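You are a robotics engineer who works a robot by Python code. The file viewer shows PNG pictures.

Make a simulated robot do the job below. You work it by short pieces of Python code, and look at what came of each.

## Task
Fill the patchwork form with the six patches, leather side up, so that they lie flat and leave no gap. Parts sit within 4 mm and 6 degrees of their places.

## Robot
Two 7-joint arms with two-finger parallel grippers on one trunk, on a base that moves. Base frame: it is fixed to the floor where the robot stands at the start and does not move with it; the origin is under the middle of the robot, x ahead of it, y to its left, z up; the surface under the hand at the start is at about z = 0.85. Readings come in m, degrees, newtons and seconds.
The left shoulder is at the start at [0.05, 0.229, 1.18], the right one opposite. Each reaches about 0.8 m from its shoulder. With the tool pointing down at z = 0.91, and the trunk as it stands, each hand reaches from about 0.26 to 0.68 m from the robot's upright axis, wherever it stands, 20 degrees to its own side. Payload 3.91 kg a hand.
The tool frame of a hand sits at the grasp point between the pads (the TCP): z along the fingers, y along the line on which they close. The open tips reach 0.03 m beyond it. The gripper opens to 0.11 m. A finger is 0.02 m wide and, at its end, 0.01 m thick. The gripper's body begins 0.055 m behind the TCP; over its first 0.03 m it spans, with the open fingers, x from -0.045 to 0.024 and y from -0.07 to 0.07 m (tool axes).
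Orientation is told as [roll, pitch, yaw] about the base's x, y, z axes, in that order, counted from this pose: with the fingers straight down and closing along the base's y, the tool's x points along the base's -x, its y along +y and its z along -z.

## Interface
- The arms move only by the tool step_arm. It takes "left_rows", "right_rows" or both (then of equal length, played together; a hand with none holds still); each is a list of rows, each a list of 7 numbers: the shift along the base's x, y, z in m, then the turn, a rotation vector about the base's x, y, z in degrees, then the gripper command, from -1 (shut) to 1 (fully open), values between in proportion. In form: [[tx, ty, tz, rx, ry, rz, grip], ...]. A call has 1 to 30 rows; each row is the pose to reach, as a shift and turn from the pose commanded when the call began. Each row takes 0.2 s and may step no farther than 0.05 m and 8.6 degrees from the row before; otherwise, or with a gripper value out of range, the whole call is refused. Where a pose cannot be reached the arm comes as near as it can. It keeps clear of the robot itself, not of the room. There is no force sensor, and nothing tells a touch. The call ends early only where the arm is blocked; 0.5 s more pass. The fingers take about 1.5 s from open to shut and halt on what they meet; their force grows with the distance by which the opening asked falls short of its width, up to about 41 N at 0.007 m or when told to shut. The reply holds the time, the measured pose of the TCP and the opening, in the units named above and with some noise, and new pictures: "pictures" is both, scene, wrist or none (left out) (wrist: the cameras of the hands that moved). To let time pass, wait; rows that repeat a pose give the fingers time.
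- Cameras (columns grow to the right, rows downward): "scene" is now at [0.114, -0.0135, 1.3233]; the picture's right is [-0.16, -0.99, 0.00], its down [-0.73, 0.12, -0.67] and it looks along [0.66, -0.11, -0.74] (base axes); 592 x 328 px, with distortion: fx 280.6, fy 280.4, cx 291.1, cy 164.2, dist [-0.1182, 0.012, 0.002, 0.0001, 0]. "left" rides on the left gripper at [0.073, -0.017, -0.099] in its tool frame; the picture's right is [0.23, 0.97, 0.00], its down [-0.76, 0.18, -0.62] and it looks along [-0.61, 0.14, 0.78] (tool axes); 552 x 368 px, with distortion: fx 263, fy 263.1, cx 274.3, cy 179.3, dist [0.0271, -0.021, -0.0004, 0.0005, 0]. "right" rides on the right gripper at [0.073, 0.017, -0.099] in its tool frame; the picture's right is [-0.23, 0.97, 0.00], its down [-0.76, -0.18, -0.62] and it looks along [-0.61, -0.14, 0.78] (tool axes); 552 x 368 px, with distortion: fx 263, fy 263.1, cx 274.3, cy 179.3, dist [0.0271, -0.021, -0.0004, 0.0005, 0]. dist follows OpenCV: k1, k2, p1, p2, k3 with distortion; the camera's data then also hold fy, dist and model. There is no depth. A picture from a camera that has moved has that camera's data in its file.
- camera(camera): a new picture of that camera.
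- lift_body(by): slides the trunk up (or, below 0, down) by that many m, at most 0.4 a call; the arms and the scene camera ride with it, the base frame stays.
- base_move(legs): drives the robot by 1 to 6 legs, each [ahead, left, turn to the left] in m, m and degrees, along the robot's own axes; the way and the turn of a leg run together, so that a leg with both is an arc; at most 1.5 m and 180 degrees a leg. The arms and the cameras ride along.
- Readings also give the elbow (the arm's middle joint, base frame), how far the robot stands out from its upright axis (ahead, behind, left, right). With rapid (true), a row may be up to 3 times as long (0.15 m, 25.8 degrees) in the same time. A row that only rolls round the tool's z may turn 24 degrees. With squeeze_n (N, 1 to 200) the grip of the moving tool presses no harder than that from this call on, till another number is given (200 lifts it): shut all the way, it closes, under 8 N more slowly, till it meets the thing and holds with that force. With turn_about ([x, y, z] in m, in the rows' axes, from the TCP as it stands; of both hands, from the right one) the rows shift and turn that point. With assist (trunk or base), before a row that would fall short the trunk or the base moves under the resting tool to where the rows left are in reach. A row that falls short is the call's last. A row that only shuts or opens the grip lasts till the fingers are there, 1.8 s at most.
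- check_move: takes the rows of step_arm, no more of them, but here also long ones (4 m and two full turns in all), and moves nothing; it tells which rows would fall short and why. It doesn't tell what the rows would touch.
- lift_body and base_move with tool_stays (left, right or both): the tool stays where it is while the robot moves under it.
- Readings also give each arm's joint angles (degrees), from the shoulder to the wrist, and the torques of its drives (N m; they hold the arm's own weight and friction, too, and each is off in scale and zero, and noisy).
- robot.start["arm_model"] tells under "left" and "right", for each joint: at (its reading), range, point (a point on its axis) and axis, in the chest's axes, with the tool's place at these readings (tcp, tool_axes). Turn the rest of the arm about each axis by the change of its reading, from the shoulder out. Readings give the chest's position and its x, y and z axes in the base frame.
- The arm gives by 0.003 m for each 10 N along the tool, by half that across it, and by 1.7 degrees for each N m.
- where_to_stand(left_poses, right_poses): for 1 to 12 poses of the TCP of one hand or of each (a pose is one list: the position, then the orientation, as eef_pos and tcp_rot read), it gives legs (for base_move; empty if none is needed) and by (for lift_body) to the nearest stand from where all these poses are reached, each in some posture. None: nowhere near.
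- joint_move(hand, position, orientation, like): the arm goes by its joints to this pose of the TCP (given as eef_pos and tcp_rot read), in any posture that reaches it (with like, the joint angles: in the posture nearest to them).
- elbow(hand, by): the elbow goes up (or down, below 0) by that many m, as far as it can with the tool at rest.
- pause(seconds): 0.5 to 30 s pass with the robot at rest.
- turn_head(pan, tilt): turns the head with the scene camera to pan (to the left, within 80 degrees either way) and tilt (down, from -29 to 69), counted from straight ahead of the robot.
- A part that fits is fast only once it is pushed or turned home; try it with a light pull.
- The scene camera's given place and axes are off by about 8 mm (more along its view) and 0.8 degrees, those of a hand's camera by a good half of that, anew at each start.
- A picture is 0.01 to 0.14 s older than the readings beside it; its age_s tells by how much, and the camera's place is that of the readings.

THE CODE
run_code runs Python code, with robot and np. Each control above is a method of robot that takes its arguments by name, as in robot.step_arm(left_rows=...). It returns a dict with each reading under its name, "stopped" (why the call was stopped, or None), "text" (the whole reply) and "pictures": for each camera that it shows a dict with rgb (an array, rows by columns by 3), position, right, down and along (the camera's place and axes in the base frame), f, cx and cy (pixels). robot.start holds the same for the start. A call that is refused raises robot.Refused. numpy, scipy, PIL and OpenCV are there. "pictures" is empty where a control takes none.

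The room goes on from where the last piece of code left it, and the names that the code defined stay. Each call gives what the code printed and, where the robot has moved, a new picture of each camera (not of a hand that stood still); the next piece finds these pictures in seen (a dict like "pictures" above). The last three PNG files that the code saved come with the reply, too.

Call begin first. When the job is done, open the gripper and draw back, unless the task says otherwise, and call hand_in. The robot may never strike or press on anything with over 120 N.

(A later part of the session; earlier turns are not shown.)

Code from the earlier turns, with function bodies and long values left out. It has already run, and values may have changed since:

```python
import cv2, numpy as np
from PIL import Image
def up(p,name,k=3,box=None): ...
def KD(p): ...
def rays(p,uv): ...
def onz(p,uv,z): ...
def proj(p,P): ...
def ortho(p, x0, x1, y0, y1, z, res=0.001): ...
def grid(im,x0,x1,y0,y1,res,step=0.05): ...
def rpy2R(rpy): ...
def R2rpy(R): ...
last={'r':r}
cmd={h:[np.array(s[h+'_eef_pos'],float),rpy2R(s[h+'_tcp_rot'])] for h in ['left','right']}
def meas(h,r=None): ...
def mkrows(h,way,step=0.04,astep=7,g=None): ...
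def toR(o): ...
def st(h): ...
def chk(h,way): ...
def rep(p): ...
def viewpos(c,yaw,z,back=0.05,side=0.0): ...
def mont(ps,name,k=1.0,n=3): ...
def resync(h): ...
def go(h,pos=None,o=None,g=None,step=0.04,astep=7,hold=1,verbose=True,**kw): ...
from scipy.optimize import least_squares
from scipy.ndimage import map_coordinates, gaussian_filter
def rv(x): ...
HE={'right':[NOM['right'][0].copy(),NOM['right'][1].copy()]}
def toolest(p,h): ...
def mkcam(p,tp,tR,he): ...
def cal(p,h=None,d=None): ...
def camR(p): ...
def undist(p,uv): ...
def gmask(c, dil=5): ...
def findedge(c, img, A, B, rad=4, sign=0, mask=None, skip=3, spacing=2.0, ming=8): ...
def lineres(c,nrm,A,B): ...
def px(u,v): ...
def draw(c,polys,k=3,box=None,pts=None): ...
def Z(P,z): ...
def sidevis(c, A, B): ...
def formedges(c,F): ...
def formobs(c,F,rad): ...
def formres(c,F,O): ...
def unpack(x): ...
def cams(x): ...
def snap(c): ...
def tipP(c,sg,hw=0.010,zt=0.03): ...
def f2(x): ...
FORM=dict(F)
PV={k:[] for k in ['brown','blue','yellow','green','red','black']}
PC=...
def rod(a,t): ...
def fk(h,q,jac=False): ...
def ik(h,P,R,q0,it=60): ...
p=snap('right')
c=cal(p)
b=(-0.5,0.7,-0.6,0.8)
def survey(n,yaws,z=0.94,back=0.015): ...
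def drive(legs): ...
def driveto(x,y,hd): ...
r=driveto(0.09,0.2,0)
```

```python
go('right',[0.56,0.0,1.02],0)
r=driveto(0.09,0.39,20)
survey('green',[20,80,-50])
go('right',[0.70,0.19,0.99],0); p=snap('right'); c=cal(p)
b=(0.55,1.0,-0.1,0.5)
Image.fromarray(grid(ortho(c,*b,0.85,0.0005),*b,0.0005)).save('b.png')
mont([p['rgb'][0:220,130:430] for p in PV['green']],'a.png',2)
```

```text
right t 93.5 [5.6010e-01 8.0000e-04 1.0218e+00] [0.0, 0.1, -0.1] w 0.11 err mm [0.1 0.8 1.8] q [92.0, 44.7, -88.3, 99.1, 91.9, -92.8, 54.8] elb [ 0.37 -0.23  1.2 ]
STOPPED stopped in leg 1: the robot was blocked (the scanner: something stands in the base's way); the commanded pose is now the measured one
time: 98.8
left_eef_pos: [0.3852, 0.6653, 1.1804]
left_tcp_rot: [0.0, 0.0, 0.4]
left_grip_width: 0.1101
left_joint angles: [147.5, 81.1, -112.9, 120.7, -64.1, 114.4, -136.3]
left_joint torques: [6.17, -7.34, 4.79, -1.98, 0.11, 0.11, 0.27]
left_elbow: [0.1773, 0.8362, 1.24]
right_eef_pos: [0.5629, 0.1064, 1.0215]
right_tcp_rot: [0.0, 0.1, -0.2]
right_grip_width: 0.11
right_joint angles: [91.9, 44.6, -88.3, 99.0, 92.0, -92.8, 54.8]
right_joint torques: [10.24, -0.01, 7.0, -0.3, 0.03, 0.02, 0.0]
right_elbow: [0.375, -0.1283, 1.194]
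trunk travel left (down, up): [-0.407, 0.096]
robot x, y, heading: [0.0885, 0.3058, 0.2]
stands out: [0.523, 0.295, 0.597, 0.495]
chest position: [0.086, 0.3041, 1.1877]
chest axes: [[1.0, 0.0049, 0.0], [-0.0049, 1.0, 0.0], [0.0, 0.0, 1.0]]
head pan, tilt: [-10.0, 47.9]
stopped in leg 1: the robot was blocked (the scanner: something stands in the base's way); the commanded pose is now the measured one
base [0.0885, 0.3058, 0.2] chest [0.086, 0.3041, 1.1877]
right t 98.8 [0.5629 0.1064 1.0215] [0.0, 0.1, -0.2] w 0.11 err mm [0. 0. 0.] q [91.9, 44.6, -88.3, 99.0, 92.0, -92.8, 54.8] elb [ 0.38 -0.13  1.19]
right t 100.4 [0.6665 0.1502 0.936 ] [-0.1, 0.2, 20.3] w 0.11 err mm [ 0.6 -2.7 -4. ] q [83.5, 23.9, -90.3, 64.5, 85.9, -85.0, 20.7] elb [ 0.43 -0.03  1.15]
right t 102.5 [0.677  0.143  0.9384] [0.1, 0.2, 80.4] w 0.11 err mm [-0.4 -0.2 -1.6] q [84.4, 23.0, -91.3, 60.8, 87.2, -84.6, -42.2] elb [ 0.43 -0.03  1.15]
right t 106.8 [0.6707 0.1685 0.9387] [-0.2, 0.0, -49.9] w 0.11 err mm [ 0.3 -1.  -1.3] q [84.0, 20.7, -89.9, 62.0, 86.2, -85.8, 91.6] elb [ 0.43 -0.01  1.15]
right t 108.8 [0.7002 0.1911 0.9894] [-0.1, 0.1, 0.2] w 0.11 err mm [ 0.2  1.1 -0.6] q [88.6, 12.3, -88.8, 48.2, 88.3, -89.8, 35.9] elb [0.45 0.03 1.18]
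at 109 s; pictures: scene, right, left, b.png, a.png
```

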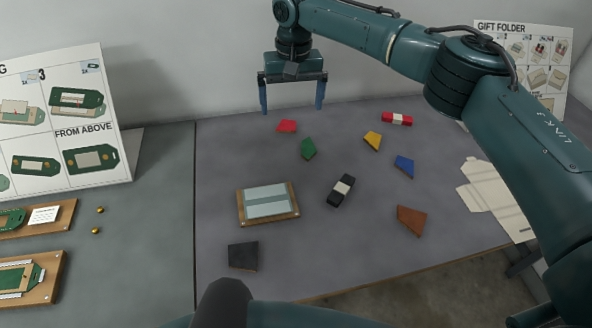

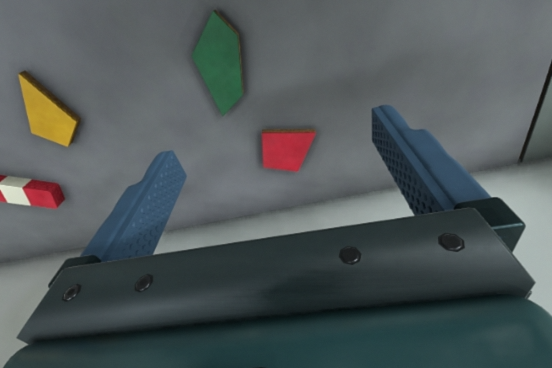

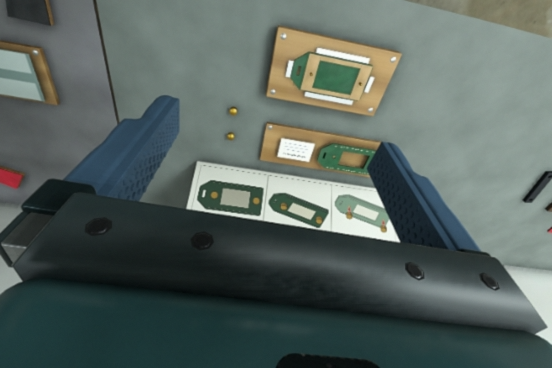

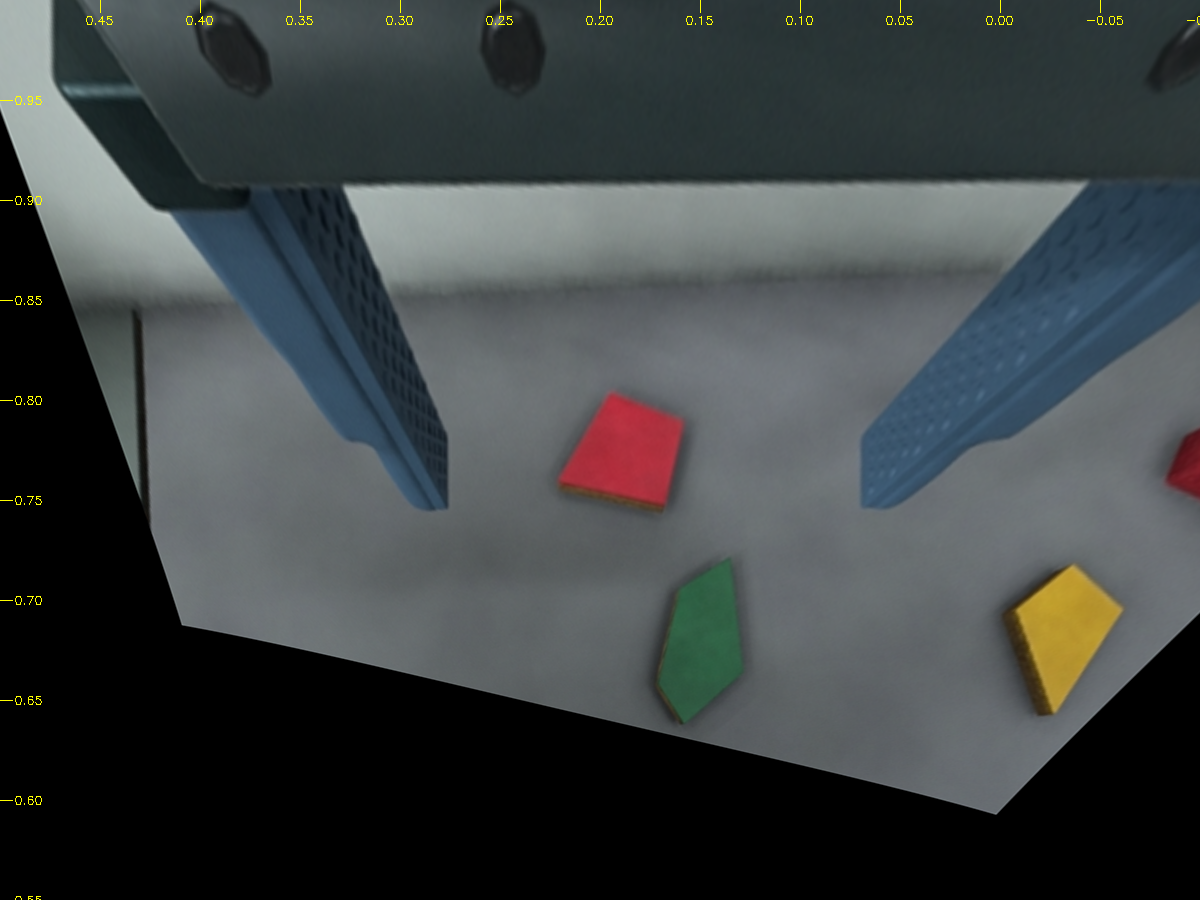

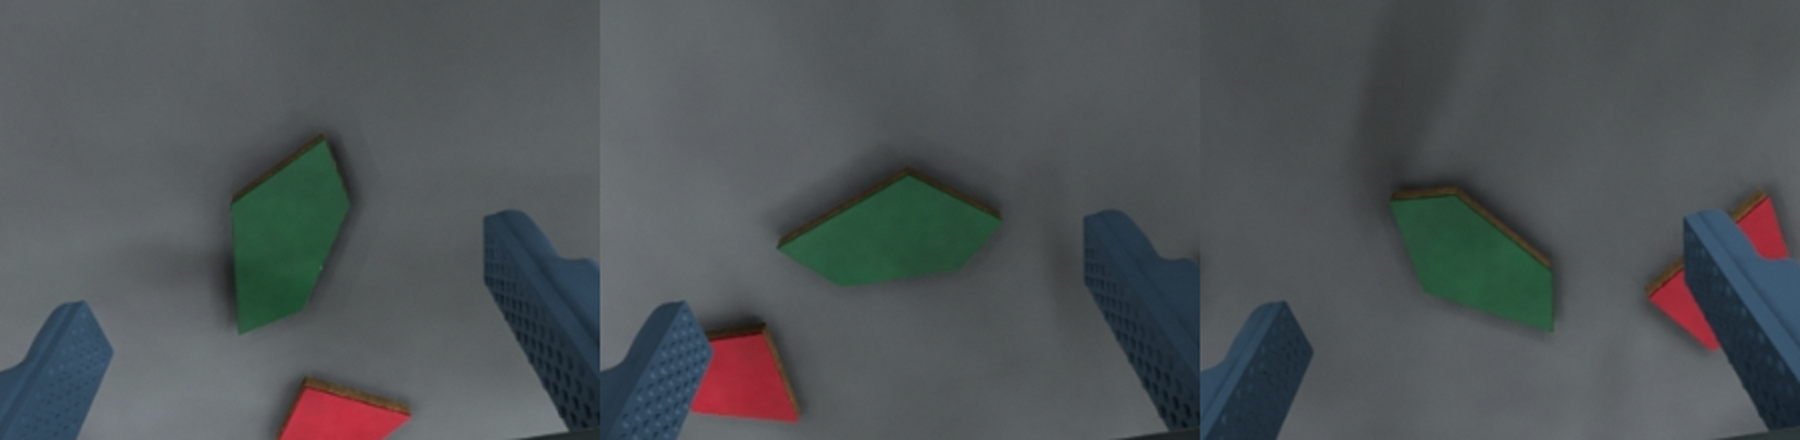

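```python
PV['red'].append(p)
go('right',[0.56,0.2,1.0],20)
PC['black']=(0.422,0.331); PC['red']=(0.767,0.19)
survey('black',[60,10,-50])
go('right',[0.52,0.12,1.02],0)
r=drive([[-0.01,-0.04,0],[0,0,28]])
mont([p['rgb'][0:220,130:430] for p in PV['black']],'a.png',2)
```

```text
right t 110.5 [0.5581 0.2005 1.0004] [0.0, -0.1, 20.0] w 0.11 err mm [-1.9  0.5  0.4] q [88.5, 31.1, -87.9, 96.4, 88.7, -91.4, 45.5] elb [ 0.42 -0.07  1.18]
right t 112.3 [0.4157 0.3183 0.9372] [-0.1, -0.1, 60.3] w 0.11 err mm [ 1.2  0.3 -2.8] q [82.3, 14.4, -94.7, 112.4, 80.5, -86.6, 38.7] elb [0.44 0.02 1.15]
right t 114.2 [0.4075 0.3289 0.9394] [-0.1, -0.1, 10.3] w 0.11 err mm [ 0.3  0.5 -0.6] q [81.1, 12.2, -92.3, 112.2, 80.3, -89.5, 90.2] elb [0.44 0.03 1.14]
right t 116.4 [0.4146 0.3418 0.9383] [0.0, 0.1, -50.0] w 0.11 err mm [ 2.2 -0.7 -1.7] q [77.7, 10.1, -89.7, 108.9, 78.0, -92.0, 148.8] elb [0.44 0.04 1.12]
right t 118.6 [0.5178 0.1192 1.021 ] [0.1, 0.1, 0.3] w 0.11 err mm [-2.2 -0.8  1. ] q [87.3, 47.0, -82.5, 109.8, 90.3, -95.8, 62.6] elb [ 0.37 -0.14  1.18]
base [0.0757, 0.2616, 28.7] chest [0.077, 0.2654, 1.1885]
right t 120.9 [0.5431 0.3083 1.0212] [-0.1, 0.1, 28.6] w 0.11 err mm [0. 0. 0.] q [87.4, 46.8, -82.5, 109.8, 90.2, -95.9, 62.9] elb [0.53 0.01 1.18]
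at 121 s; pictures: scene, right, left, a.png
```

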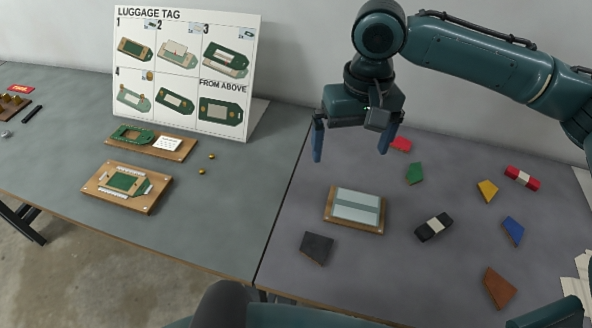

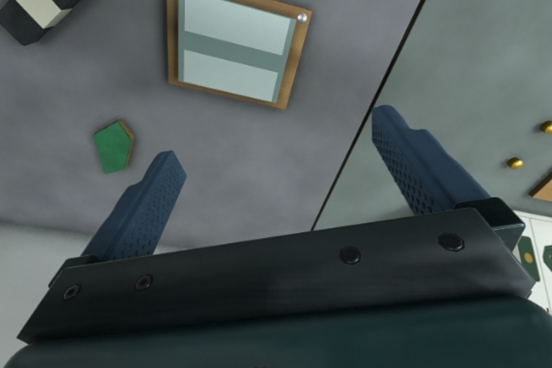

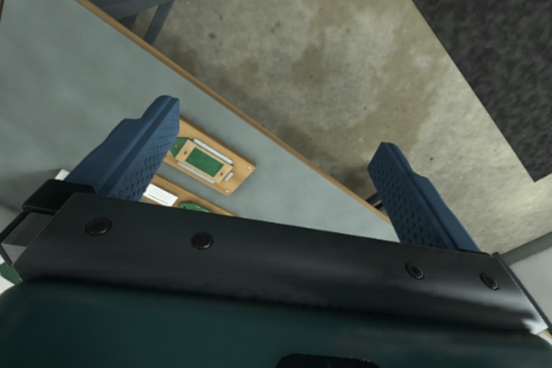

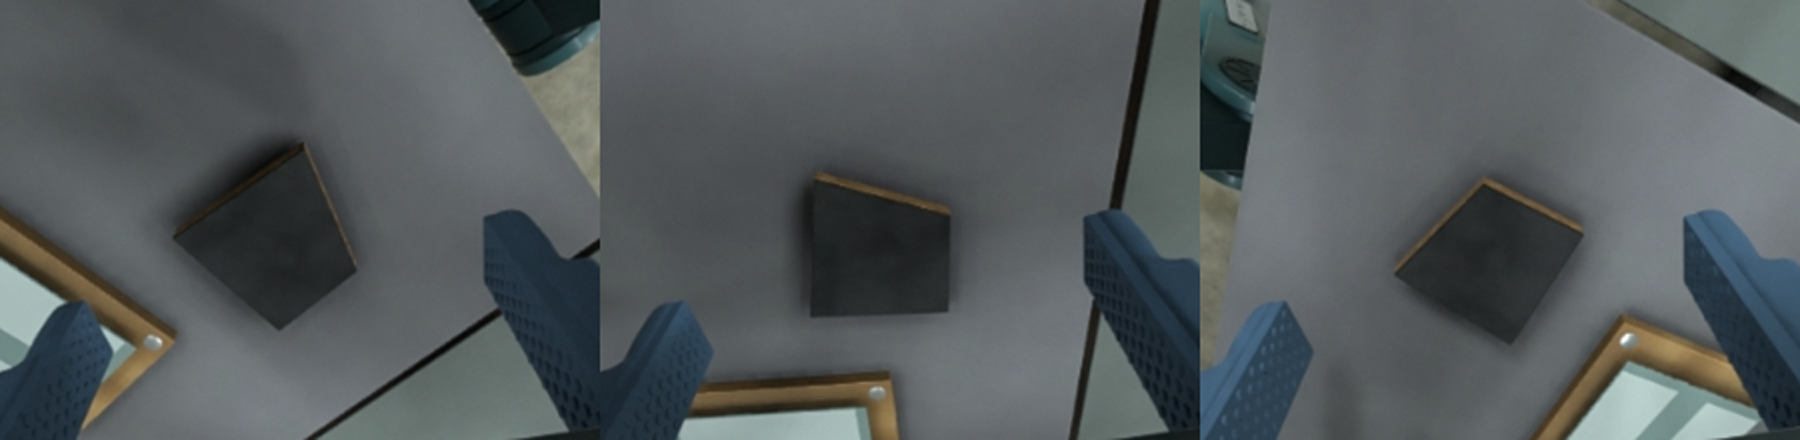

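```python
go('right',[0.66,0.2,1.0],10)
survey('red',[35,0,-35],back=0.035)
go('right',[0.66,0.18,1.0],0)
mont([p['rgb'][0:220,130:430] for p in PV['red'][1:]],'a.png',2)
```

```text
right t 122.5 [0.6589 0.1988 0.9985] [-0.1, 0.1, 9.9] w 0.11 err mm [-1.1 -1.2 -1.5] q [84.4, 60.3, -82.7, 94.8, 87.4, -92.7, 52.9] elb [ 0.5  -0.06  1.18]
right t 123.9 [0.7362 0.1697 0.94  ] [0.0, 0.1, 34.9] w 0.11 err mm [-2.1 -0.2  0. ] q [79.0, 54.9, -83.9, 72.3, 85.0, -85.5, 11.1] elb [ 0.52 -0.03  1.16]
right t 125.2 [0.7329 0.1886 0.9415] [0.0, 0.0, 0.0] w 0.11 err mm [ 0.9 -1.4  1.5] q [79.5, 52.7, -84.0, 72.7, 84.6, -85.8, 48.5] elb [ 0.52 -0.02  1.15]
right t 126.8 [0.7397 0.2112 0.9401] [-0.1, 0.0, -34.8] w 0.11 err mm [1.4 1.1 0.1] q [81.7, 48.6, -86.8, 68.6, 86.1, -85.3, 83.5] elb [0.53 0.   1.16]
right t 128.1 [0.6612 0.1804 1.    ] [0.0, -0.1, 0.3] w 0.11 err mm [1.2 0.4 0. ] q [85.4, 63.1, -83.4, 95.5, 88.1, -92.7, 60.8] elb [ 0.5  -0.07  1.17]
at 128 s; pictures: scene, right, a.png
```

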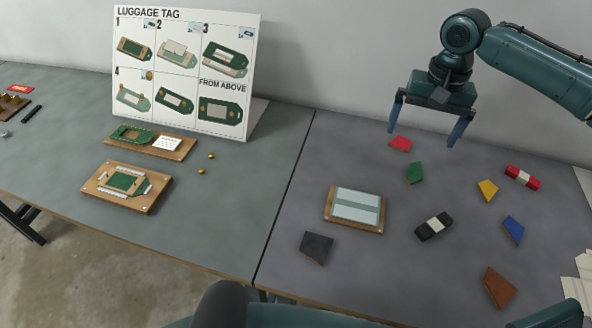

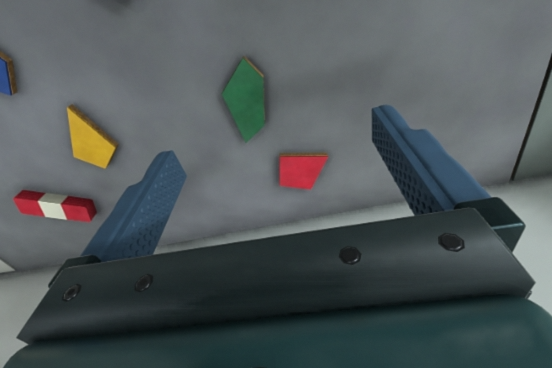

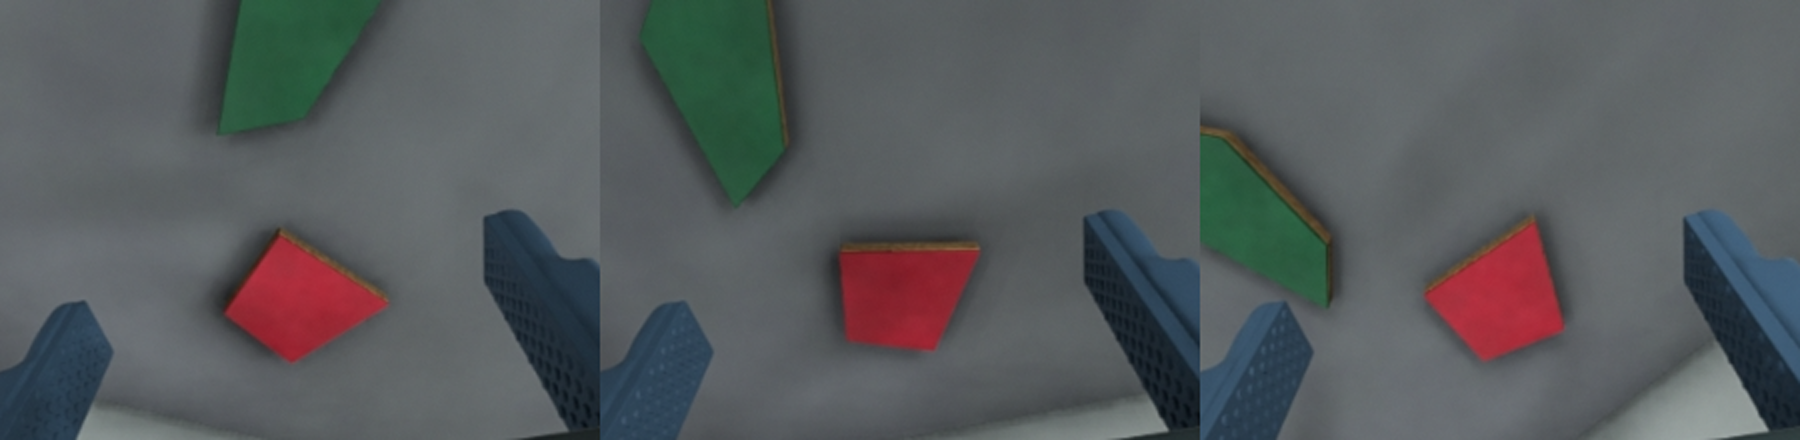

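```python
def findedge2(c,A,B,rad=3,mask=None,skip=3,seg=8,minc=10,cin=None):
    img=c.setdefault('fimg',c['rgb'].astype(np.float32))
    ab=proj(c,[A,B]); L=np.linalg.norm(ab[1]-ab[0])
    if L<2*skip+4 or L>2000: return np.zeros((0,2))
    ts=np.arange(skip,L-skip,1.0)/L; uv=proj(c,A+np.outer(ts,B-A))
    d=(ab[1]-ab[0])/L; n=np.array([d[1],-d[0]]); H,W=img.shape[:2]
    ok=(uv[:,0]>rad+4)&(uv[:,0]<W-rad-5)&(uv[:,1]>rad+4)&(uv[:,1]<H-rad-5); uv=uv[ok]
    if mask is not None and len(uv): uv=uv[~mask[uv[:,1].astype(int),uv[:,0].astype(int)]]
    if len(uv)<4: return np.zeros((0,2))
    ss=np.arange(-rad-2.5,rad+2.51,0.25); G=(uv[:,None,:]+ss[None,:,None]*n).astype(np.float32)
    pr=np.stack([map_coordinates(img[...,k],[G[...,1],G[...,0]],order=1,mode='nearest') for k in range(3)],-1)
    out=[]
    for idx in np.array_split(np.arange(len(uv)),max(1,len(uv)//seg)):
        if np.linalg.norm(uv[idx[-1]]-uv[idx[0]])>len(idx)*1.8: continue
        q=pr[idx].mean(0); ci=q[-6:].mean(0)
        if cin is not None and np.linalg.norm(ci/ci.sum()-cin/cin.sum())>0.08: continue
        dist=np.linalg.norm(q-ci,axis=1)      # distance from the inner colour
        g=(dist[:-4]-dist[4:]); sg=ss[2:-2]
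        lo,hi=8,len(sg)-8; gm=g[lo:hi].max()
        if gm<minc*0.5: continue
        pk=[j for j in range(lo,hi) if g[j]>=g[j-1] and g[j]>=g[j+1] and g[j]>0.5*gm]
        if not pk: continue
        j=pk[-1]
        w=np.clip(g[j-4:j+5]-0.4*g[j],0,None); out.append(uv[idx].mean(0)+n*(w@sg[j-4:j+5]/w.sum()))
    return np.array(out).reshape(-1,2)
def patchobs(c,P,z,rad,mask=None,cin=None):
    m=gmask(c,3) if mask is None else mask; O=[]
    for i in range(len(P)):
        uv=findedge2(c,np.r_[P[i],z],np.r_[P[(i+1)%len(P)],z],rad,m,cin=cin); O.append(undist(c,uv) if len(uv) else np.zeros((0,3)))
    return O
def patchres(c,P,z,O):
    r=[]
    for i,o in enumerate(O):
        A,B=P[i],P[(i+1)%len(P)]; v=sidevis(c,A,B); zz=z-0.0005*v
        r.append(lineres(c,o,np.r_[A,zz],np.r_[B,zz])*(0.6 if v else 1))
    return np.concatenate(r)
def rob(r,sc): return np.sign(r)*np.sqrt(np.log1p((r/sc)**2))*sc
init=dict(brown=(0,[(216,163),(388,187),(316,305),(232,319)]),blue=(2,[(232,189),(392,198),(295,303),(215,287)]),yellow=(1,[(227,178),(395,210),(285,297),(205,260)]),
 green=(0,[(326,140),(350,205),(303,309),(239,334),(231,206)]),black=(1,[(214,180),(351,215),(348,311),(210,317)]),red=(2,[(240,252),(379,249),(335,350),(246,341)]))
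def fitshape(views,P,z,zsd=0.01):
    n=len(P); TE=[toolest(p,'right') for p in views]
    def un(x): return x[:2*n].reshape(n,2),x[2*n],[mkcam(p,te[0]+d[:3],rv(d[3:])@te[1],HE['right']) for p,te,d in zip(views,TE,x[2*n+1:].reshape(-1,6))]
    x=np.r_[P.ravel(),z,np.zeros(6*len(views))]; z0=z
    for rad in(6,3,2):
        P,z,cs=un(x); OB=[patchobs(c,P,z,rad) for c in cs]
        def fun(x):
            P,z,cs=un(x); D=x[2*n+1:].reshape(-1,6)
            return np.r_[rob(np.concatenate([patchres(c,P,z,O) for c,O in zip(cs,OB)]),1.0 if rad>3 else 0.4)/0.25,(D[:,:3]/0.0006).ravel(),(D[:,3:]/0.001).ravel(),(z-z0)/zsd]
        so=least_squares(fun,x,x_scale=0.001,max_nfev=10); x=so.x
    P,z,cs=un(x); rr=np.concatenate([patchres(c,P,z,O) for c,O in zip(cs,OB)])
    return P,z,cs,rr,OB
def area(P): return 0.5*np.sum(P[:,0]*np.roll(P[:,1],-1)-P[:,1]*np.roll(P[:,0],-1))
def desc(P):
    d=np.roll(P,-1,0)-P; a=np.degrees(np.arctan2(d[:,1],d[:,0])); ang=180-((a-np.roll(a,1))%360)
    return 'len %s ang %s area %.0f'%(np.round(np.linalg.norm(d,axis=1)*1000,1),np.round(ang,1),area(P)*1e6)
SH={}; ims=[]; PZ={}; PCAM={}
for n,(i,pts) in init.items():
    c=cal(PV[n][i]); P=onz(c,(np.array(pts[::-1])+.5)/2-.5+[130,0],0.859)[:,:2]
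    P,z,cs,rr,OB=fitshape(PV[n],P,0.859); SH[n]=P; PZ[n]=z; PCAM[n]=cs
    print(n,round(z,4),len(rr),round(rr.std(),2),desc(P),np.round(P.mean(0),4))
    for c in cs[-3:]:
        u=proj(c,np.r_[P.mean(0),z])[0].astype(int); ims.append(draw(c,[(Z(P,z),(0,255,255))],2,(u[0]-70,u[1]-65,u[0]+70,u[1]+65)))
print(sum(area(P) for P in SH.values())*1e6,desc(FORM['inner']))
mont(ims,'a.png',1,6)
```

```text
brown 0.8576 89 0.22 len [34.7 54.6 61.  63.6] ang [ 80.4 127.9  70.8  80.8] area 2662 [ 0.4461 -0.0137]
blue 0.8589 76 0.13 len [32.2 55.3 56.7 40.8] ang [ 90.2 115.2  55.4  99.2] area 1946 [ 0.5882 -0.0667]
yellow 0.8586 75 0.05 len [35.1 54.4 61.  32.6] ang [ 99.3 108.7  52.8  99.1] area 1885 [ 0.686  -0.0237]
green 0.8601 76 0.16 len [55.4 28.3 46.3 23.2 38. ] ang [124.7  64.4 134.9 135.9  80. ] area 2031 [0.6752 0.1527]
black 0.8584 84 0.2 len [57.  41.6 49.7 57.8] ang [ 80.5  89.7 108.4  81.4] area 2602 [0.4254 0.327 ]
red 0.859 81 0.11 len [38.1 50.  53.2 40.6] ang [99.1 99.  71.1 90.9] area 2022 [0.7695 0.1872]
13147.264719286226 len [150.8  64.2  47.9 116.9  98.1] ang [ 89.9  90.1 134.8 135.1  90.1] area 14212
at 128 s; pictures: a.png
```

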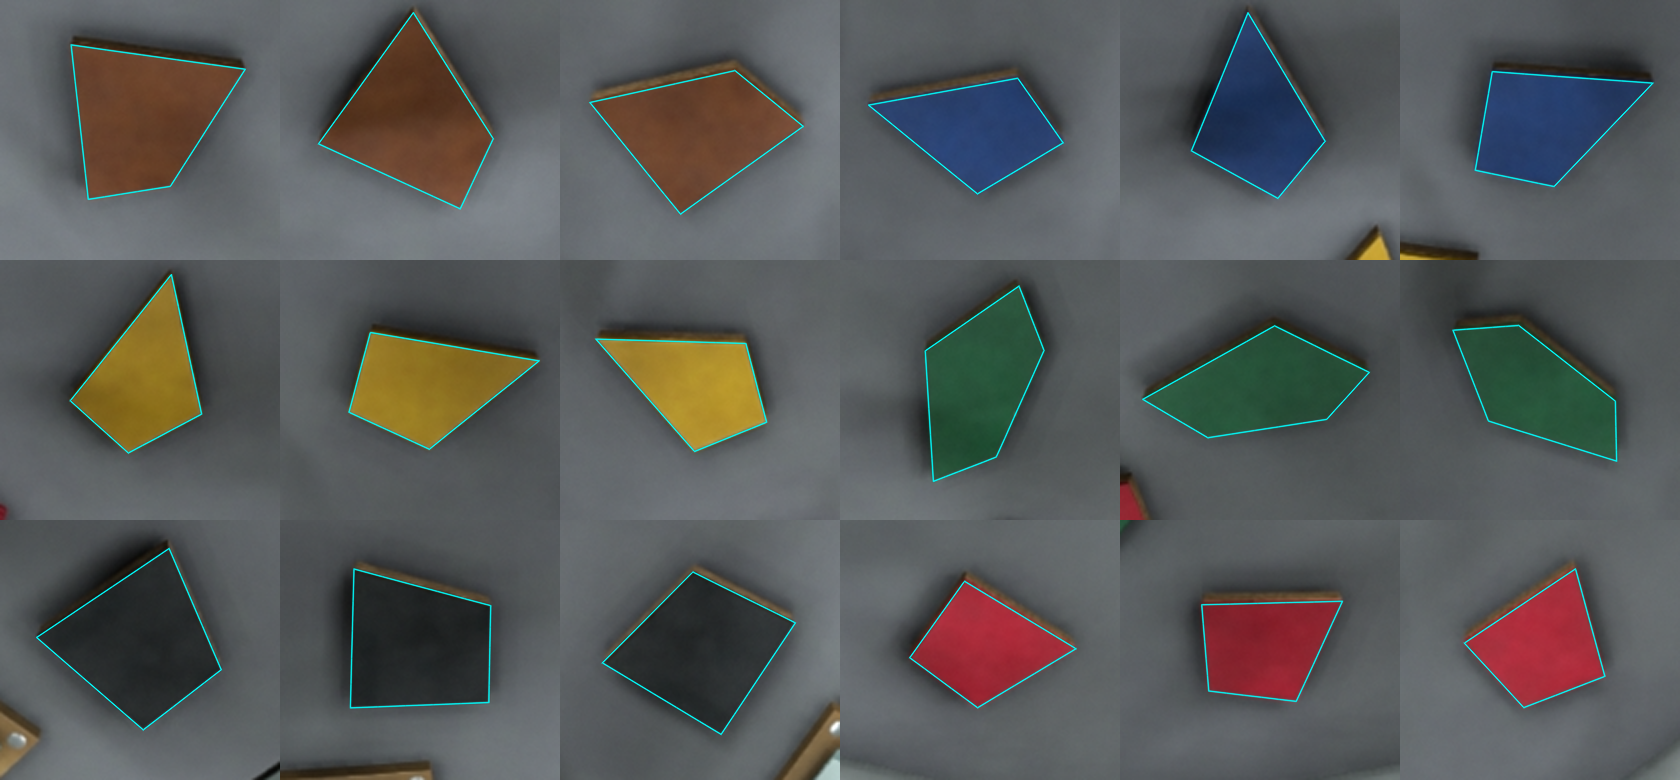

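```python
ZT=0.8588
for n in SH:
    P,z,cs,rr,OB=fitshape(PV[n],SH[n],ZT,0.0002); SH[n]=P; PCAM[n]=cs; print(n,round(z,4),round(rr.std(),2),desc(P))
def centroid(P):
    Q=np.roll(P,-1,0); cr=P[:,0]*Q[:,1]-P[:,1]*Q[:,0]; return ((P+Q)*cr[:,None]).sum(0)/(3*cr.sum())
def R2(a): return np.array([[np.cos(a),-np.sin(a)],[np.sin(a),np.cos(a)]])
LOC={n:P-centroid(P) for n,P in SH.items()}; POS0={n:np.r_[centroid(P),0] for n,P in SH.items()}
def place(n,x): return LOC[n]@R2(x[2]).T+x[:2]
FI=FORM['inner']
def eang(P,i): d=P[(i+1)%len(P)]-P[i]; return np.arctan2(d[1],d[0])
def sd(P,i,Q):  # signed distance of points Q from edge i of P (positive inside)
    A,B=P[i],P[(i+1)%len(P)]; d=(B-A)/np.linalg.norm(B-A); return (np.atleast_2d(Q)-A)@np.array([-d[1],d[0]])
def ends(P,i): return np.array([P[i],P[(i+1)%len(P)]])
fr=[('red',3,0),('red',2,4),('brown',3,0),('blue',3,0),('blue',0,1),('green',1,1),('green',2,2),('green',3,3),('yellow',3,3),('black',0,3),('black',1,4)]
pp=[('red',1,'black',2),('red',0,'brown',2),('black',3,'brown',2),('black',3,'yellow',0),('brown',1,'yellow',1),('blue',2,'brown',0),('blue',2,'yellow',2),('green',4,'yellow',2),('green',0,'blue',1)]
names=['red','brown','blue','green','yellow','black']
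x0=[]
guess=dict(red=(0.455,-0.522),brown=(0.455,-0.572),blue=(0.458,-0.627),green=(0.503,-0.62),yellow=(0.505,-0.575),black=(0.505,-0.522))
for n in names:
    _,i,j=[f for f in fr if f[0]==n][0]; x0+=[*guess[n],eang(FI,j)-eang(LOC[n],i)]
def gaps(x):
    Q={n:place(n,x[3*k:3*k+3]) for k,n in enumerate(names)}
    a=np.concatenate([sd(FI,j,ends(Q[n],i)) for n,i,j in fr]); b=np.concatenate([-sd(Q[n],i,ends(Q[m],j)) for n,i,m,j in pp])
    return a,b,Q
so=least_squares(lambda x:np.r_[gaps(x)[0]-x[18],gaps(x)[1]-x[18]]*1000,np.r_[x0,0.001])
a,b,Q=gaps(so.x); print('gap',so.x[18]*1000,np.round(a*1000,1),np.round(b*1000,1))
so2=least_squares(lambda x:np.r_[gaps(x)[0]-x[18],gaps(x)[1]-x[19]]*1000,np.r_[x0,0.001,0.001]); print('two gaps',so2.x[18:]*1000,so2.cost,so.cost)
TG={n:so.x[3*k:3*k+3].copy() for k,n in enumerate(names)}
for n in names: TG[n][2]=(TG[n][2]+np.pi)%(2*np.pi)-np.pi; print(n,np.round(TG[n][:2],4),'turn',round(np.degrees(TG[n][2]),1))
COL=dict(red=(200,40,50),brown=(140,80,50),blue=(50,80,170),green=(40,120,70),yellow=(210,170,40),black=(60,60,60))
def toim(P,c0=FI.mean(0),k=6000,S=(700,1100)): P=np.atleast_2d(P); return np.c_[S[1]/2-(P[:,1]-c0[1])*k,S[0]/2-(P[:,0]-c0[0]+0.004)*k].astype(np.int32)
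im=np.full((700,1100,3),255,np.uint8); cv2.polylines(im,[toim(FI)],True,(0,0,0),1)
for n in names:
    cv2.fillPoly(im,[toim(Q[n])],COL[n])
    for i,v in enumerate(Q[n]): u=toim(v*0.85+TG[n][:2]*0.15)[0]; cv2.putText(im,str(i),(int(u[0])-6,int(u[1])+6),0,0.7,(255,255,255),2)
Image.fromarray(im).save('a.png')
print('grips: edge i against opposite vertex')
for n in names:
    P=LOC[n]
    for i in range(len(P)):
        h=sd(P,i,P); j=int(np.argmax(h)); A,B=ends(P,i); L=np.linalg.norm(B-A); d=(B-A)/L
        t=(P[j]-A)@d; tc=(-A)@d; a0=np.degrees(eang(P,i))
        sl=[(np.degrees(eang(P,k))-a0)%360-180 for k in((j-1)%len(P),j)]
        print(n,'edge',i,'vertex',j,'width %.1f L %.1f foot %.1f centroid %.1f slopes %s  yaw at pick %.0f at place %.0f (mod 180)'%(h[j]*1000,L*1000,t*1000,tc*1000,np.round(sl,1),(a0+90)%180-90,(a0+np.degrees(TG[n][2])+90)%180-90))
```

```text
brown 0.8587 0.22 len [34.5 54.3 60.7 63.3] ang [ 80.4 128.   70.8  80.8] area 2633
blue 0.8588 0.13 len [32.2 55.4 56.7 40.8] ang [ 90.3 115.2  55.4  99.2] area 1949
yellow 0.8588 0.05 len [35.  54.3 60.9 32.6] ang [ 99.3 108.7  52.8  99.2] area 1881
green 0.8589 0.17 len [55.7 28.5 46.6 23.3 38.2] ang [124.7  64.4 134.9 135.9  80. ] area 2055
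black 0.8588 0.2 len [56.9 41.5 49.6 57.6] ang [ 80.5  89.7 108.4  81.4] area 2592
red 0.8588 0.11 len [38.2 50.  53.2 40.7] ang [99.1 98.9 71.1 90.9] area 2027
gap 1.309963679307598 [1.3 1.  1.  1.6 1.3 1.2 1.4 1.3 1.5 1.3 1.3 1.3 1.4 1.3 1.5 1.2 1.3 1.2
 1.1 1.2 1.3 1.6] [1.  1.3 1.3 1.5 1.3 1.5 1.3 1.3 1.1 1.3 1.4 1.7 1.2 1.2 1.3 1.2 1.4 1.4]
two gaps [1.0225396  1.68374164] 0.41632494328285363 0.46065341427337
red [ 0.4576 -0.5212] turn -75.5
brown [ 0.4592 -0.5724] turn -145.9
blue [ 0.4613 -0.6236] turn -141.3
green [ 0.505  -0.6188] turn -119.9
yellow [ 0.5062 -0.5753] turn 44.1
black [ 0.5058 -0.526 ] turn 2.5
grips: edge i against opposite vertex
red edge 0 vertex 2 width 49.4 L 38.2 foot 46.0 centroid 20.1 slopes [-98.9  10. ]  yaw at pick 68 at place -7 (mod 180)
red edge 1 vertex 3 width 50.3 L 50.0 foot 32.8 centroid 20.5 slopes [-71.1  18. ]  yaw at pick -31 at place 74 (mod 180)
red edge 2 vertex 1 width 47.3 L 53.2 foot 16.2 centroid 30.0 slopes [-10.   71.1]  yaw at pick 78 at place 3 (mod 180)
red edge 3 vertex 2 width 53.2 L 40.7 foot -0.8 centroid 20.5 slopes [-18.   90.9]  yaw at pick -13 at place -88 (mod 180)
brown edge 0 vertex 3 width 62.4 L 34.5 foot 10.5 centroid 28.4 slopes [-18.8  80.4]  yaw at pick -22 at place 12 (mod 180)
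brown edge 1 vertex 3 width 57.3 L 54.3 foot 34.4 centroid 19.3 slopes [-70.8  28.4]  yaw at pick 30 at place 64 (mod 180)
brown edge 2 vertex 0 width 62.4 L 60.7 foot 50.5 centroid 33.1 slopes [-80.8  18.8]  yaw at pick -41 at place -7 (mod 180)
brown edge 3 vertex 2 width 59.9 L 63.3 foot 9.7 centroid 29.7 slopes [-28.4  80.8]  yaw at pick 58 at place -88 (mod 180)
blue edge 0 vertex 2 width 50.1 L 32.2 foot 55.7 centroid 23.0 slopes [-115.2    9.5]  yaw at pick -37 at place 2 (mod 180)
blue edge 1 vertex 3 width 46.7 L 55.4 foot 23.1 centroid 18.4 slopes [-55.4  25.5]  yaw at pick 28 at place 67 (mod 180)
blue edge 2 vertex 1 width 45.6 L 56.7 foot 31.5 centroid 36.5 slopes [-9.5 55.4]  yaw at pick -27 at place 11 (mod 180)
blue edge 3 vertex 2 width 56.0 L 40.8 foot -9.0 centroid 16.2 slopes [-25.5  99.2]  yaw at pick 53 at place -88 (mod 180)
green edge 0 vertex 3 width 41.2 L 55.7 foot -0.6 centroid 16.2 slopes [-19.4  24.8]  yaw at pick 6 at place 67 (mod 180)
green edge 1 vertex 4 width 56.3 L 28.5 foot 61.8 centroid 33.2 slopes [-90.8   9.1]  yaw at pick -58 at place 2 (mod 180)
green edge 2 vertex 0 width 38.6 L 46.6 foot 32.4 centroid 23.1 slopes [-35.9  19.4]  yaw at pick -13 at place 47 (mod 180)
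green edge 3 vertex 1 width 61.0 L 23.3 foot -33.9 centroid -5.5 slopes [-24.8  90.8]  yaw at pick 31 at place -89 (mod 180)
green edge 4 vertex 2 width 50.3 L 38.2 foot 41.8 centroid 32.7 slopes [-9.1 35.9]  yaw at pick -49 at place 11 (mod 180)
yellow edge 0 vertex 2 width 51.5 L 35.0 foot 52.5 centroid 22.2 slopes [-108.7   18.5]  yaw at pick -51 at place -7 (mod 180)
yellow edge 1 vertex 3 width 48.5 L 54.3 foot 17.5 centroid 17.4 slopes [-52.8  28.1]  yaw at pick 20 at place 64 (mod 180)
yellow edge 2 vertex 1 width 43.3 L 60.9 foot 32.9 centroid 37.9 slopes [-18.5  52.8]  yaw at pick -33 at place 11 (mod 180)
yellow edge 3 vertex 2 width 60.1 L 32.6 foot -9.7 centroid 13.7 slopes [-28.1  99.2]  yaw at pick 48 at place -88 (mod 180)
black edge 0 vertex 3 width 56.9 L 56.9 foot 9.5 centroid 29.2 slopes [-18.1  80.5]  yaw at pick 90 at place -88 (mod 180)
black edge 1 vertex 0 width 56.9 L 41.5 foot 0.3 centroid 24.3 slopes [-9.8 89.7]  yaw at pick 0 at place 3 (mod 180)
black edge 2 vertex 0 width 57.0 L 49.6 foot 41.0 centroid 20.7 slopes [-81.4  18.1]  yaw at pick 72 at place 74 (mod 180)
black edge 3 vertex 1 width 56.1 L 57.6 foot 48.3 centroid 29.0 slopes [-80.5   9.8]  yaw at pick -10 at place -7 (mod 180)
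at 128 s; pictures: a.png
```

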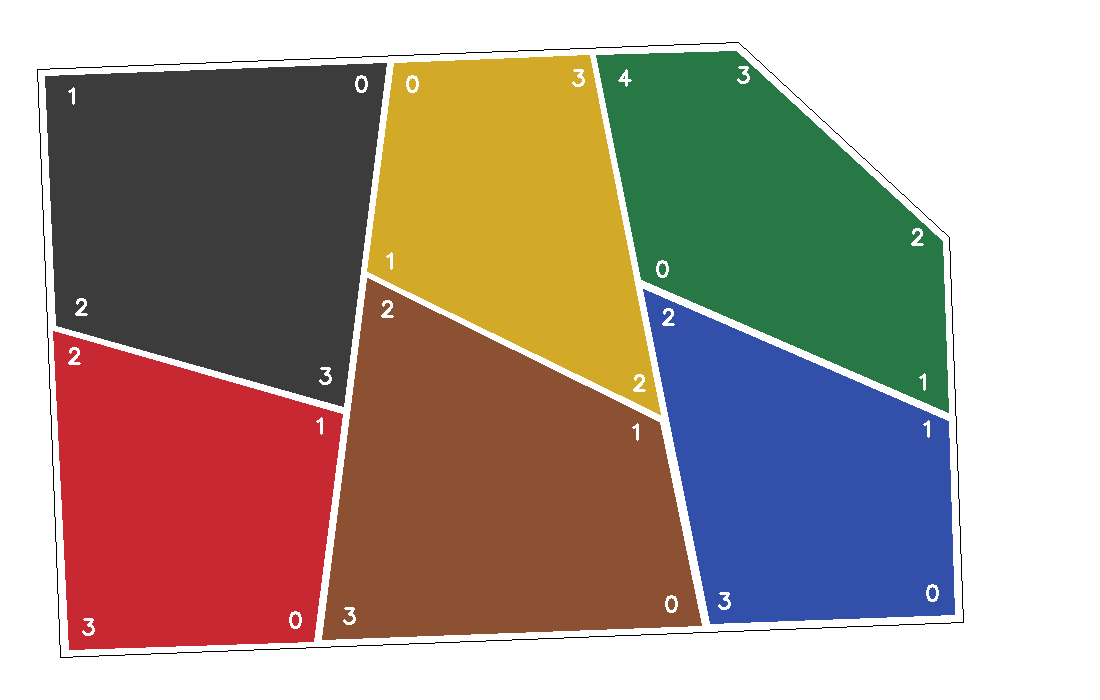

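```python
rows=[]
def sideimg(c,A,B,z0,z1):
    zs=np.linspace(z1,z0,200); ts=np.linspace(0.1,0.9,200)
    G=np.array([[*(A+(B-A)*t),z] for z in zs for t in ts]); uv=proj(c,G).astype(np.float32)
    return cv2.remap(c['rgb'],uv[:,0].reshape(200,200),uv[:,1].reshape(200,200),cv2.INTER_CUBIC),zs
ims=[]
for n in names:
    P=SH[n]
    for c in PCAM[n]:
        for i in range(len(P)):
            A,B=ends(P,i); m=(A+B)/2
            L=abs(sd(ends(P,i),0,c['position'][:2])[0])
            if sidevis(c,A,B) and L>0.05:
                im,zs=sideimg(c,A,B,ZT-0.016,ZT+0.004); pr=im.astype(float).mean(1); ch=pr[:,0]-pr[:,2]
                base=ch[-20:].mean(); top=ch[90:105].mean(); k=105+np.argmax(ch[105:]<(base+top)/2)
                print(n,i,round(L,3),'bottom',round((zs[k]-ZT)*1000,1),round(top-base))
                for zz in(0,-0.008): cv2.line(im,(0,int((0.004-zz)/0.02*199)),(30,int((0.004-zz)/0.02*199)),(0,255,255),1)
                ims.append(im)
mont(ims,'a.png',1,8)
```

```text
red 2 0.125 bottom -8.8 48
red 2 0.074 bottom -8.9 53
red 2 0.093 bottom -8.9 47
red 2 0.074 bottom -9.0 56
brown 2 0.064 bottom -9.3 32
brown 1 0.073 bottom -9.8 55
blue 1 0.078 bottom -9.4 41
blue 2 0.07 bottom -10.0 21
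green 0 0.057 bottom -10.2 24
green 4 0.053 bottom -10.7 21
green 2 0.063 bottom -10.9 28
green 3 0.069 bottom -10.2 30
yellow 2 0.069 bottom -8.6 27
yellow 1 0.08 bottom -8.6 38
black 2 0.069 bottom -8.3 37
black 1 0.059 bottom -8.7 44
at 128 s; pictures: a.png
```

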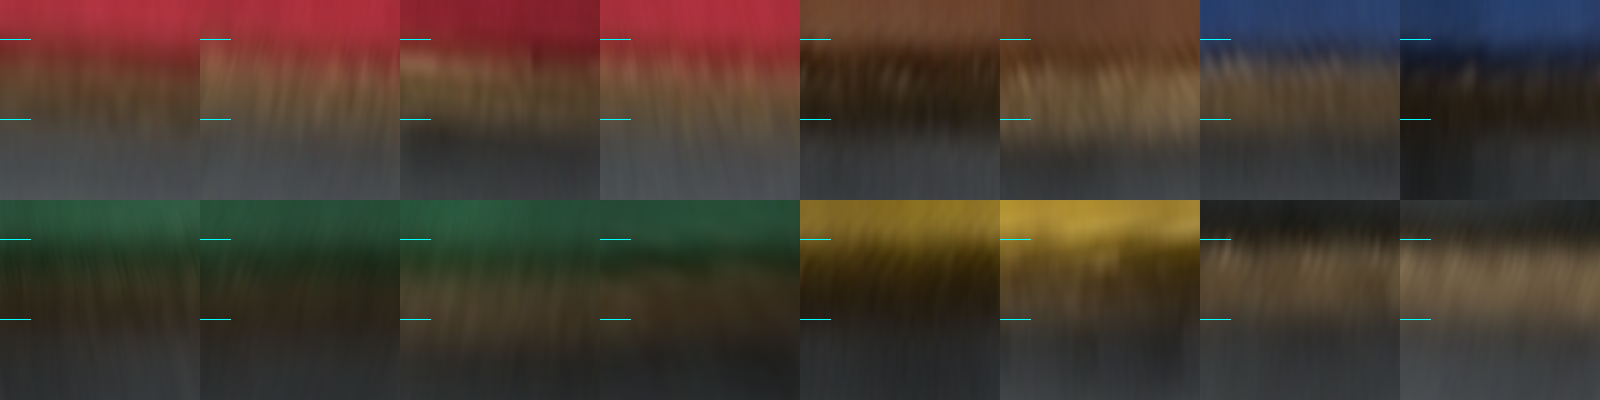

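```python
TH=0.009
def wrap(a): return (a+180)%360-180
def gripdef(n,i,off=0.0):
    P=LOC[n]; h=sd(P,i,P); j=int(np.argmax(h)); A,B=ends(P,i); d=(B-A)/np.linalg.norm(B-A); nn=np.array([-d[1],d[0]])
    return dict(pt=P[j]-nn*h[j]/2+d*off,ang=eang(P,i),w=h[j])
def toolyaw(R): return R2rpy(R)[2]
CIN={}
for n in names:
    c=PCAM[n][-1]; u=proj(c,np.r_[SH[n].mean(0),ZT])[0].astype(int); CIN[n]=c['rgb'][u[1]-8:u[1]+8,u[0]-8:u[0]+8].reshape(-1,3).mean(0)
def P3(n,x):  # x: x,y,theta,z,tilt x,tilt y
    L=np.c_[LOC[n]@R2(x[2]).T,np.zeros(len(LOC[n]))]
    return L@rv([x[4],x[5],0]).T+[x[0],x[1],x[3]]
def obs3(c,V,rad,mask,cin):
    O=[]
    for i in range(len(V)):
        uv=findedge2(c,V[i],V[(i+1)%len(V)],rad,mask,cin=cin); O.append(undist(c,uv) if len(uv) else np.zeros((0,3)))
    return O
def res3(c,V,O):
    r=[]
    for i,o in enumerate(O):
        A,B=V[i],V[(i+1)%len(V)]; v=sidevis(c,A,B); dz=np.array([0,0,0.0005*v]); r.append(lineres(c,o,A-dz,B-dz)*(0.6 if v else 1))
    return np.concatenate(r)
def locate(c,n,x0,zsd=0.001,tsd=0.002,rads=(9,5,3,2),mask=None,verbose=True):
    x0=np.array(x0,float); x=x0.copy(); m=gmask(c,2) if mask is None else mask
    for rad in rads:
        O=obs3(c,P3(n,x),rad,m,CIN[n])
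        f=lambda x:np.r_[rob(res3(c,P3(n,x),O),1.5 if rad>3 else 0.4)/0.25,(x[:2]-x0[:2])/0.02,(x[2]-x0[2])/0.3,(x[3]-x0[3])/zsd,(x[4:]-x0[4:])/tsd]
        x=least_squares(f,x,x_scale=[.001,.001,.02,.001,.02,.02],max_nfev=15).x
    rr=res3(c,P3(n,x),O)
    if verbose: print('  ',n,'xy',np.round(x[:2],4),'th %.1f z %.4f tilt'%(np.degrees(x[2]),x[3]),np.round(np.degrees(x[4:]),1),'pts',[len(o) for o in O],'rms %.2f'%rr.std())
    return x
def gval(w): return float(np.clip(w/0.055-1,-1,1))
def graspfor(x,G,yaw_near):
    pt=x[:2]+R2(x[2])@G['pt']; a=np.degrees(G['ang']+x[2]); yaw=yaw_near+((a-yaw_near+90)%180-90); return pt,yaw
def rel(dp,dyaw,**kw):
    return go('right',cmd['right'][0]+np.array(dp),rv([0,0,np.radians(dyaw)])@cmd['right'][1],**kw)
def crop(c,P,r=(110,85)):
    u=proj(c,np.mean(P,0))[0].astype(int); x0=int(np.clip(u[0]-r[0],0,552-2*r[0])); y0=int(np.clip(u[1]-r[1],0,368-2*r[1])); return (x0,y0,x0+2*r[0],y0+2*r[1])
def padpolys(c): return [(tipP(c,sg),(255,0,255)) for sg in(-1,1)]
X={n:np.r_[POS0[n],ZT,0,0] for n in names}
def lookpick(n,G,name=None):
    p=snap('right'); c=cal(p); X[n][3]=ZT; x=locate(c,n,X[n],zsd=0.0015); X[n]=x
    yaw=toolyaw(c['tR']); pt,yw=graspfor(x,G,yaw); tip=c['tp']+c['tR'][:,2]*0.03
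    d=pt-tip[:2]; hv=tip[2]-x[3]; hr=tip[2]-ZT
    print('   off mm',np.round(d*1000,1),'dyaw %.1f  tips above top: seen %.1f read %.1f'%(yw-yaw,hv*1000,hr*1000),'rp',np.round(R2rpy(c['tR'])[:2],2),'w',p['w'])
    if name: Image.fromarray(draw(c,[(P3(n,x),(0,255,255))]+padpolys(c),4,crop(c,P3(n,x)))).save(name)
    return d,yw-yaw,(hv+hr)/2,c
G={'green':gripdef('green',2,-0.002)}
n='green'; pt,yaw=graspfor(X[n],G[n],167); print(pt,yaw)
print(chk('right',[([*pt,0.99],90),([*pt,0.97],yaw),([*pt,0.885],yaw)]))
go('right',[*pt,0.99],90); go('right',[*pt,0.925],yaw,g=gval(G[n]['w']+0.024),hold=3)
d,dy,hh,c=lookpick(n,G[n],'a.png')
```

```text
[0.668704   0.14978864] 167.1376665764385
every row is in reach
right t 131.2 [0.6678 0.1506 0.9912] [0.2, 0.0, 90.2] w 0.11 err mm [-0.9  0.8  1.2] q [83.1, 66.8, -82.4, 94.7, 87.7, -91.5, -33.9] elb [ 0.49 -0.09  1.17]
right t 134.3 [0.67   0.1501 0.9253] [0.2, -0.1, 167.1] w 0.0619 err mm [1.3 0.3 0.3] q [75.7, 65.5, -84.9, 92.6, 83.8, -82.5, -111.1] elb [ 0.49 -0.09  1.16]
   green xy [0.6765 0.1507] th 0.3 z 0.8590 tilt [-0. -0.] pts [10, 5, 7, 3, 5] rms 0.22
   off mm [-0.9 -0.8] dyaw 0.4  tips above top: seen 35.8 read 36.0 rp [ 0.1  -0.11] w 0.0619
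at 134 s; pictures: scene, right, a.png
```

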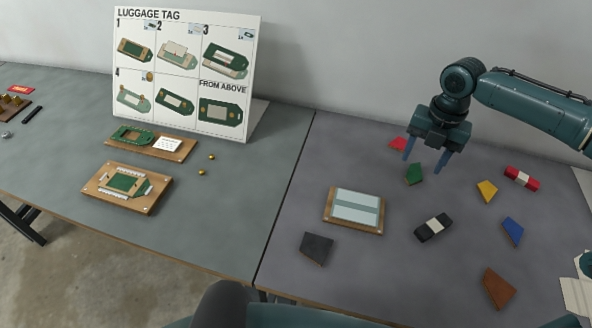

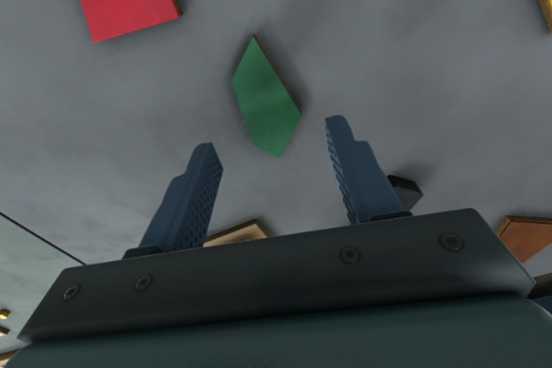

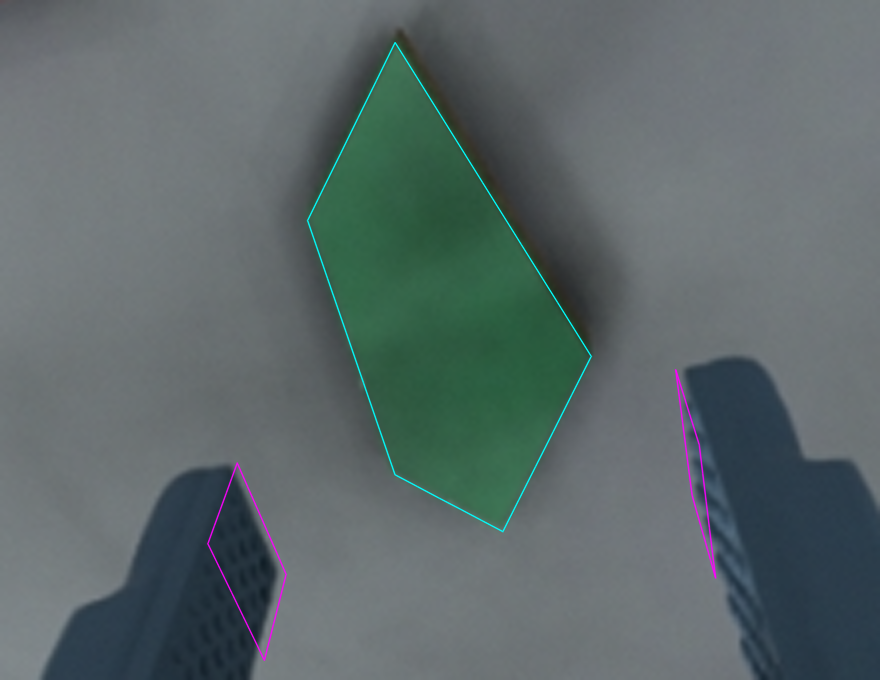

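```python
rel([*d,-(hh-0.006)],dy,step=0.01,hold=2)
d,dy,hh,c=lookpick(n,G[n])
rel([*d,-(hh+0.0044)],dy,step=0.004,hold=2)
d,dy,hh,c=lookpick(n,G[n],'a.png')
```

```text
right t 135.4 [0.6694 0.1507 0.8964] [0.1, -0.1, 167.5] w 0.0619 err mm [1.6 1.8 1.3] q [72.6, 64.7, -85.7, 91.3, 82.3, -78.8, -111.8] elb [ 0.49 -0.08  1.15]
   green xy [0.6769 0.1519] th 0.1 z 0.8589 tilt [-0. -0.] pts [12, 6, 8, 3, 6] rms 0.24
   off mm [-0.2  0.3] dyaw -0.2  tips above top: seen 6.9 read 7.0 rp [ 0.07 -0.09] w 0.0619
right t 136.5 [0.6688 0.1499 0.8846] [0.1, -0.1, 167.5] w 0.0619 err mm [1.2 0.6 0.8] q [73.8, 64.5, -89.0, 91.0, 82.7, -76.6, -111.5] elb [ 0.49 -0.08  1.14]
   green xy [0.6772 0.1517] th 0.3 z 0.8585 tilt [-0.1 -0.1] pts [13, 6, 9, 3, 6] rms 0.28
   off mm [1.3 0.3] dyaw -0.1  tips above top: seen -4.2 read -4.5 rp [ 0.06 -0.08] w 0.0619
at 137 s; pictures: scene, right, a.png
```

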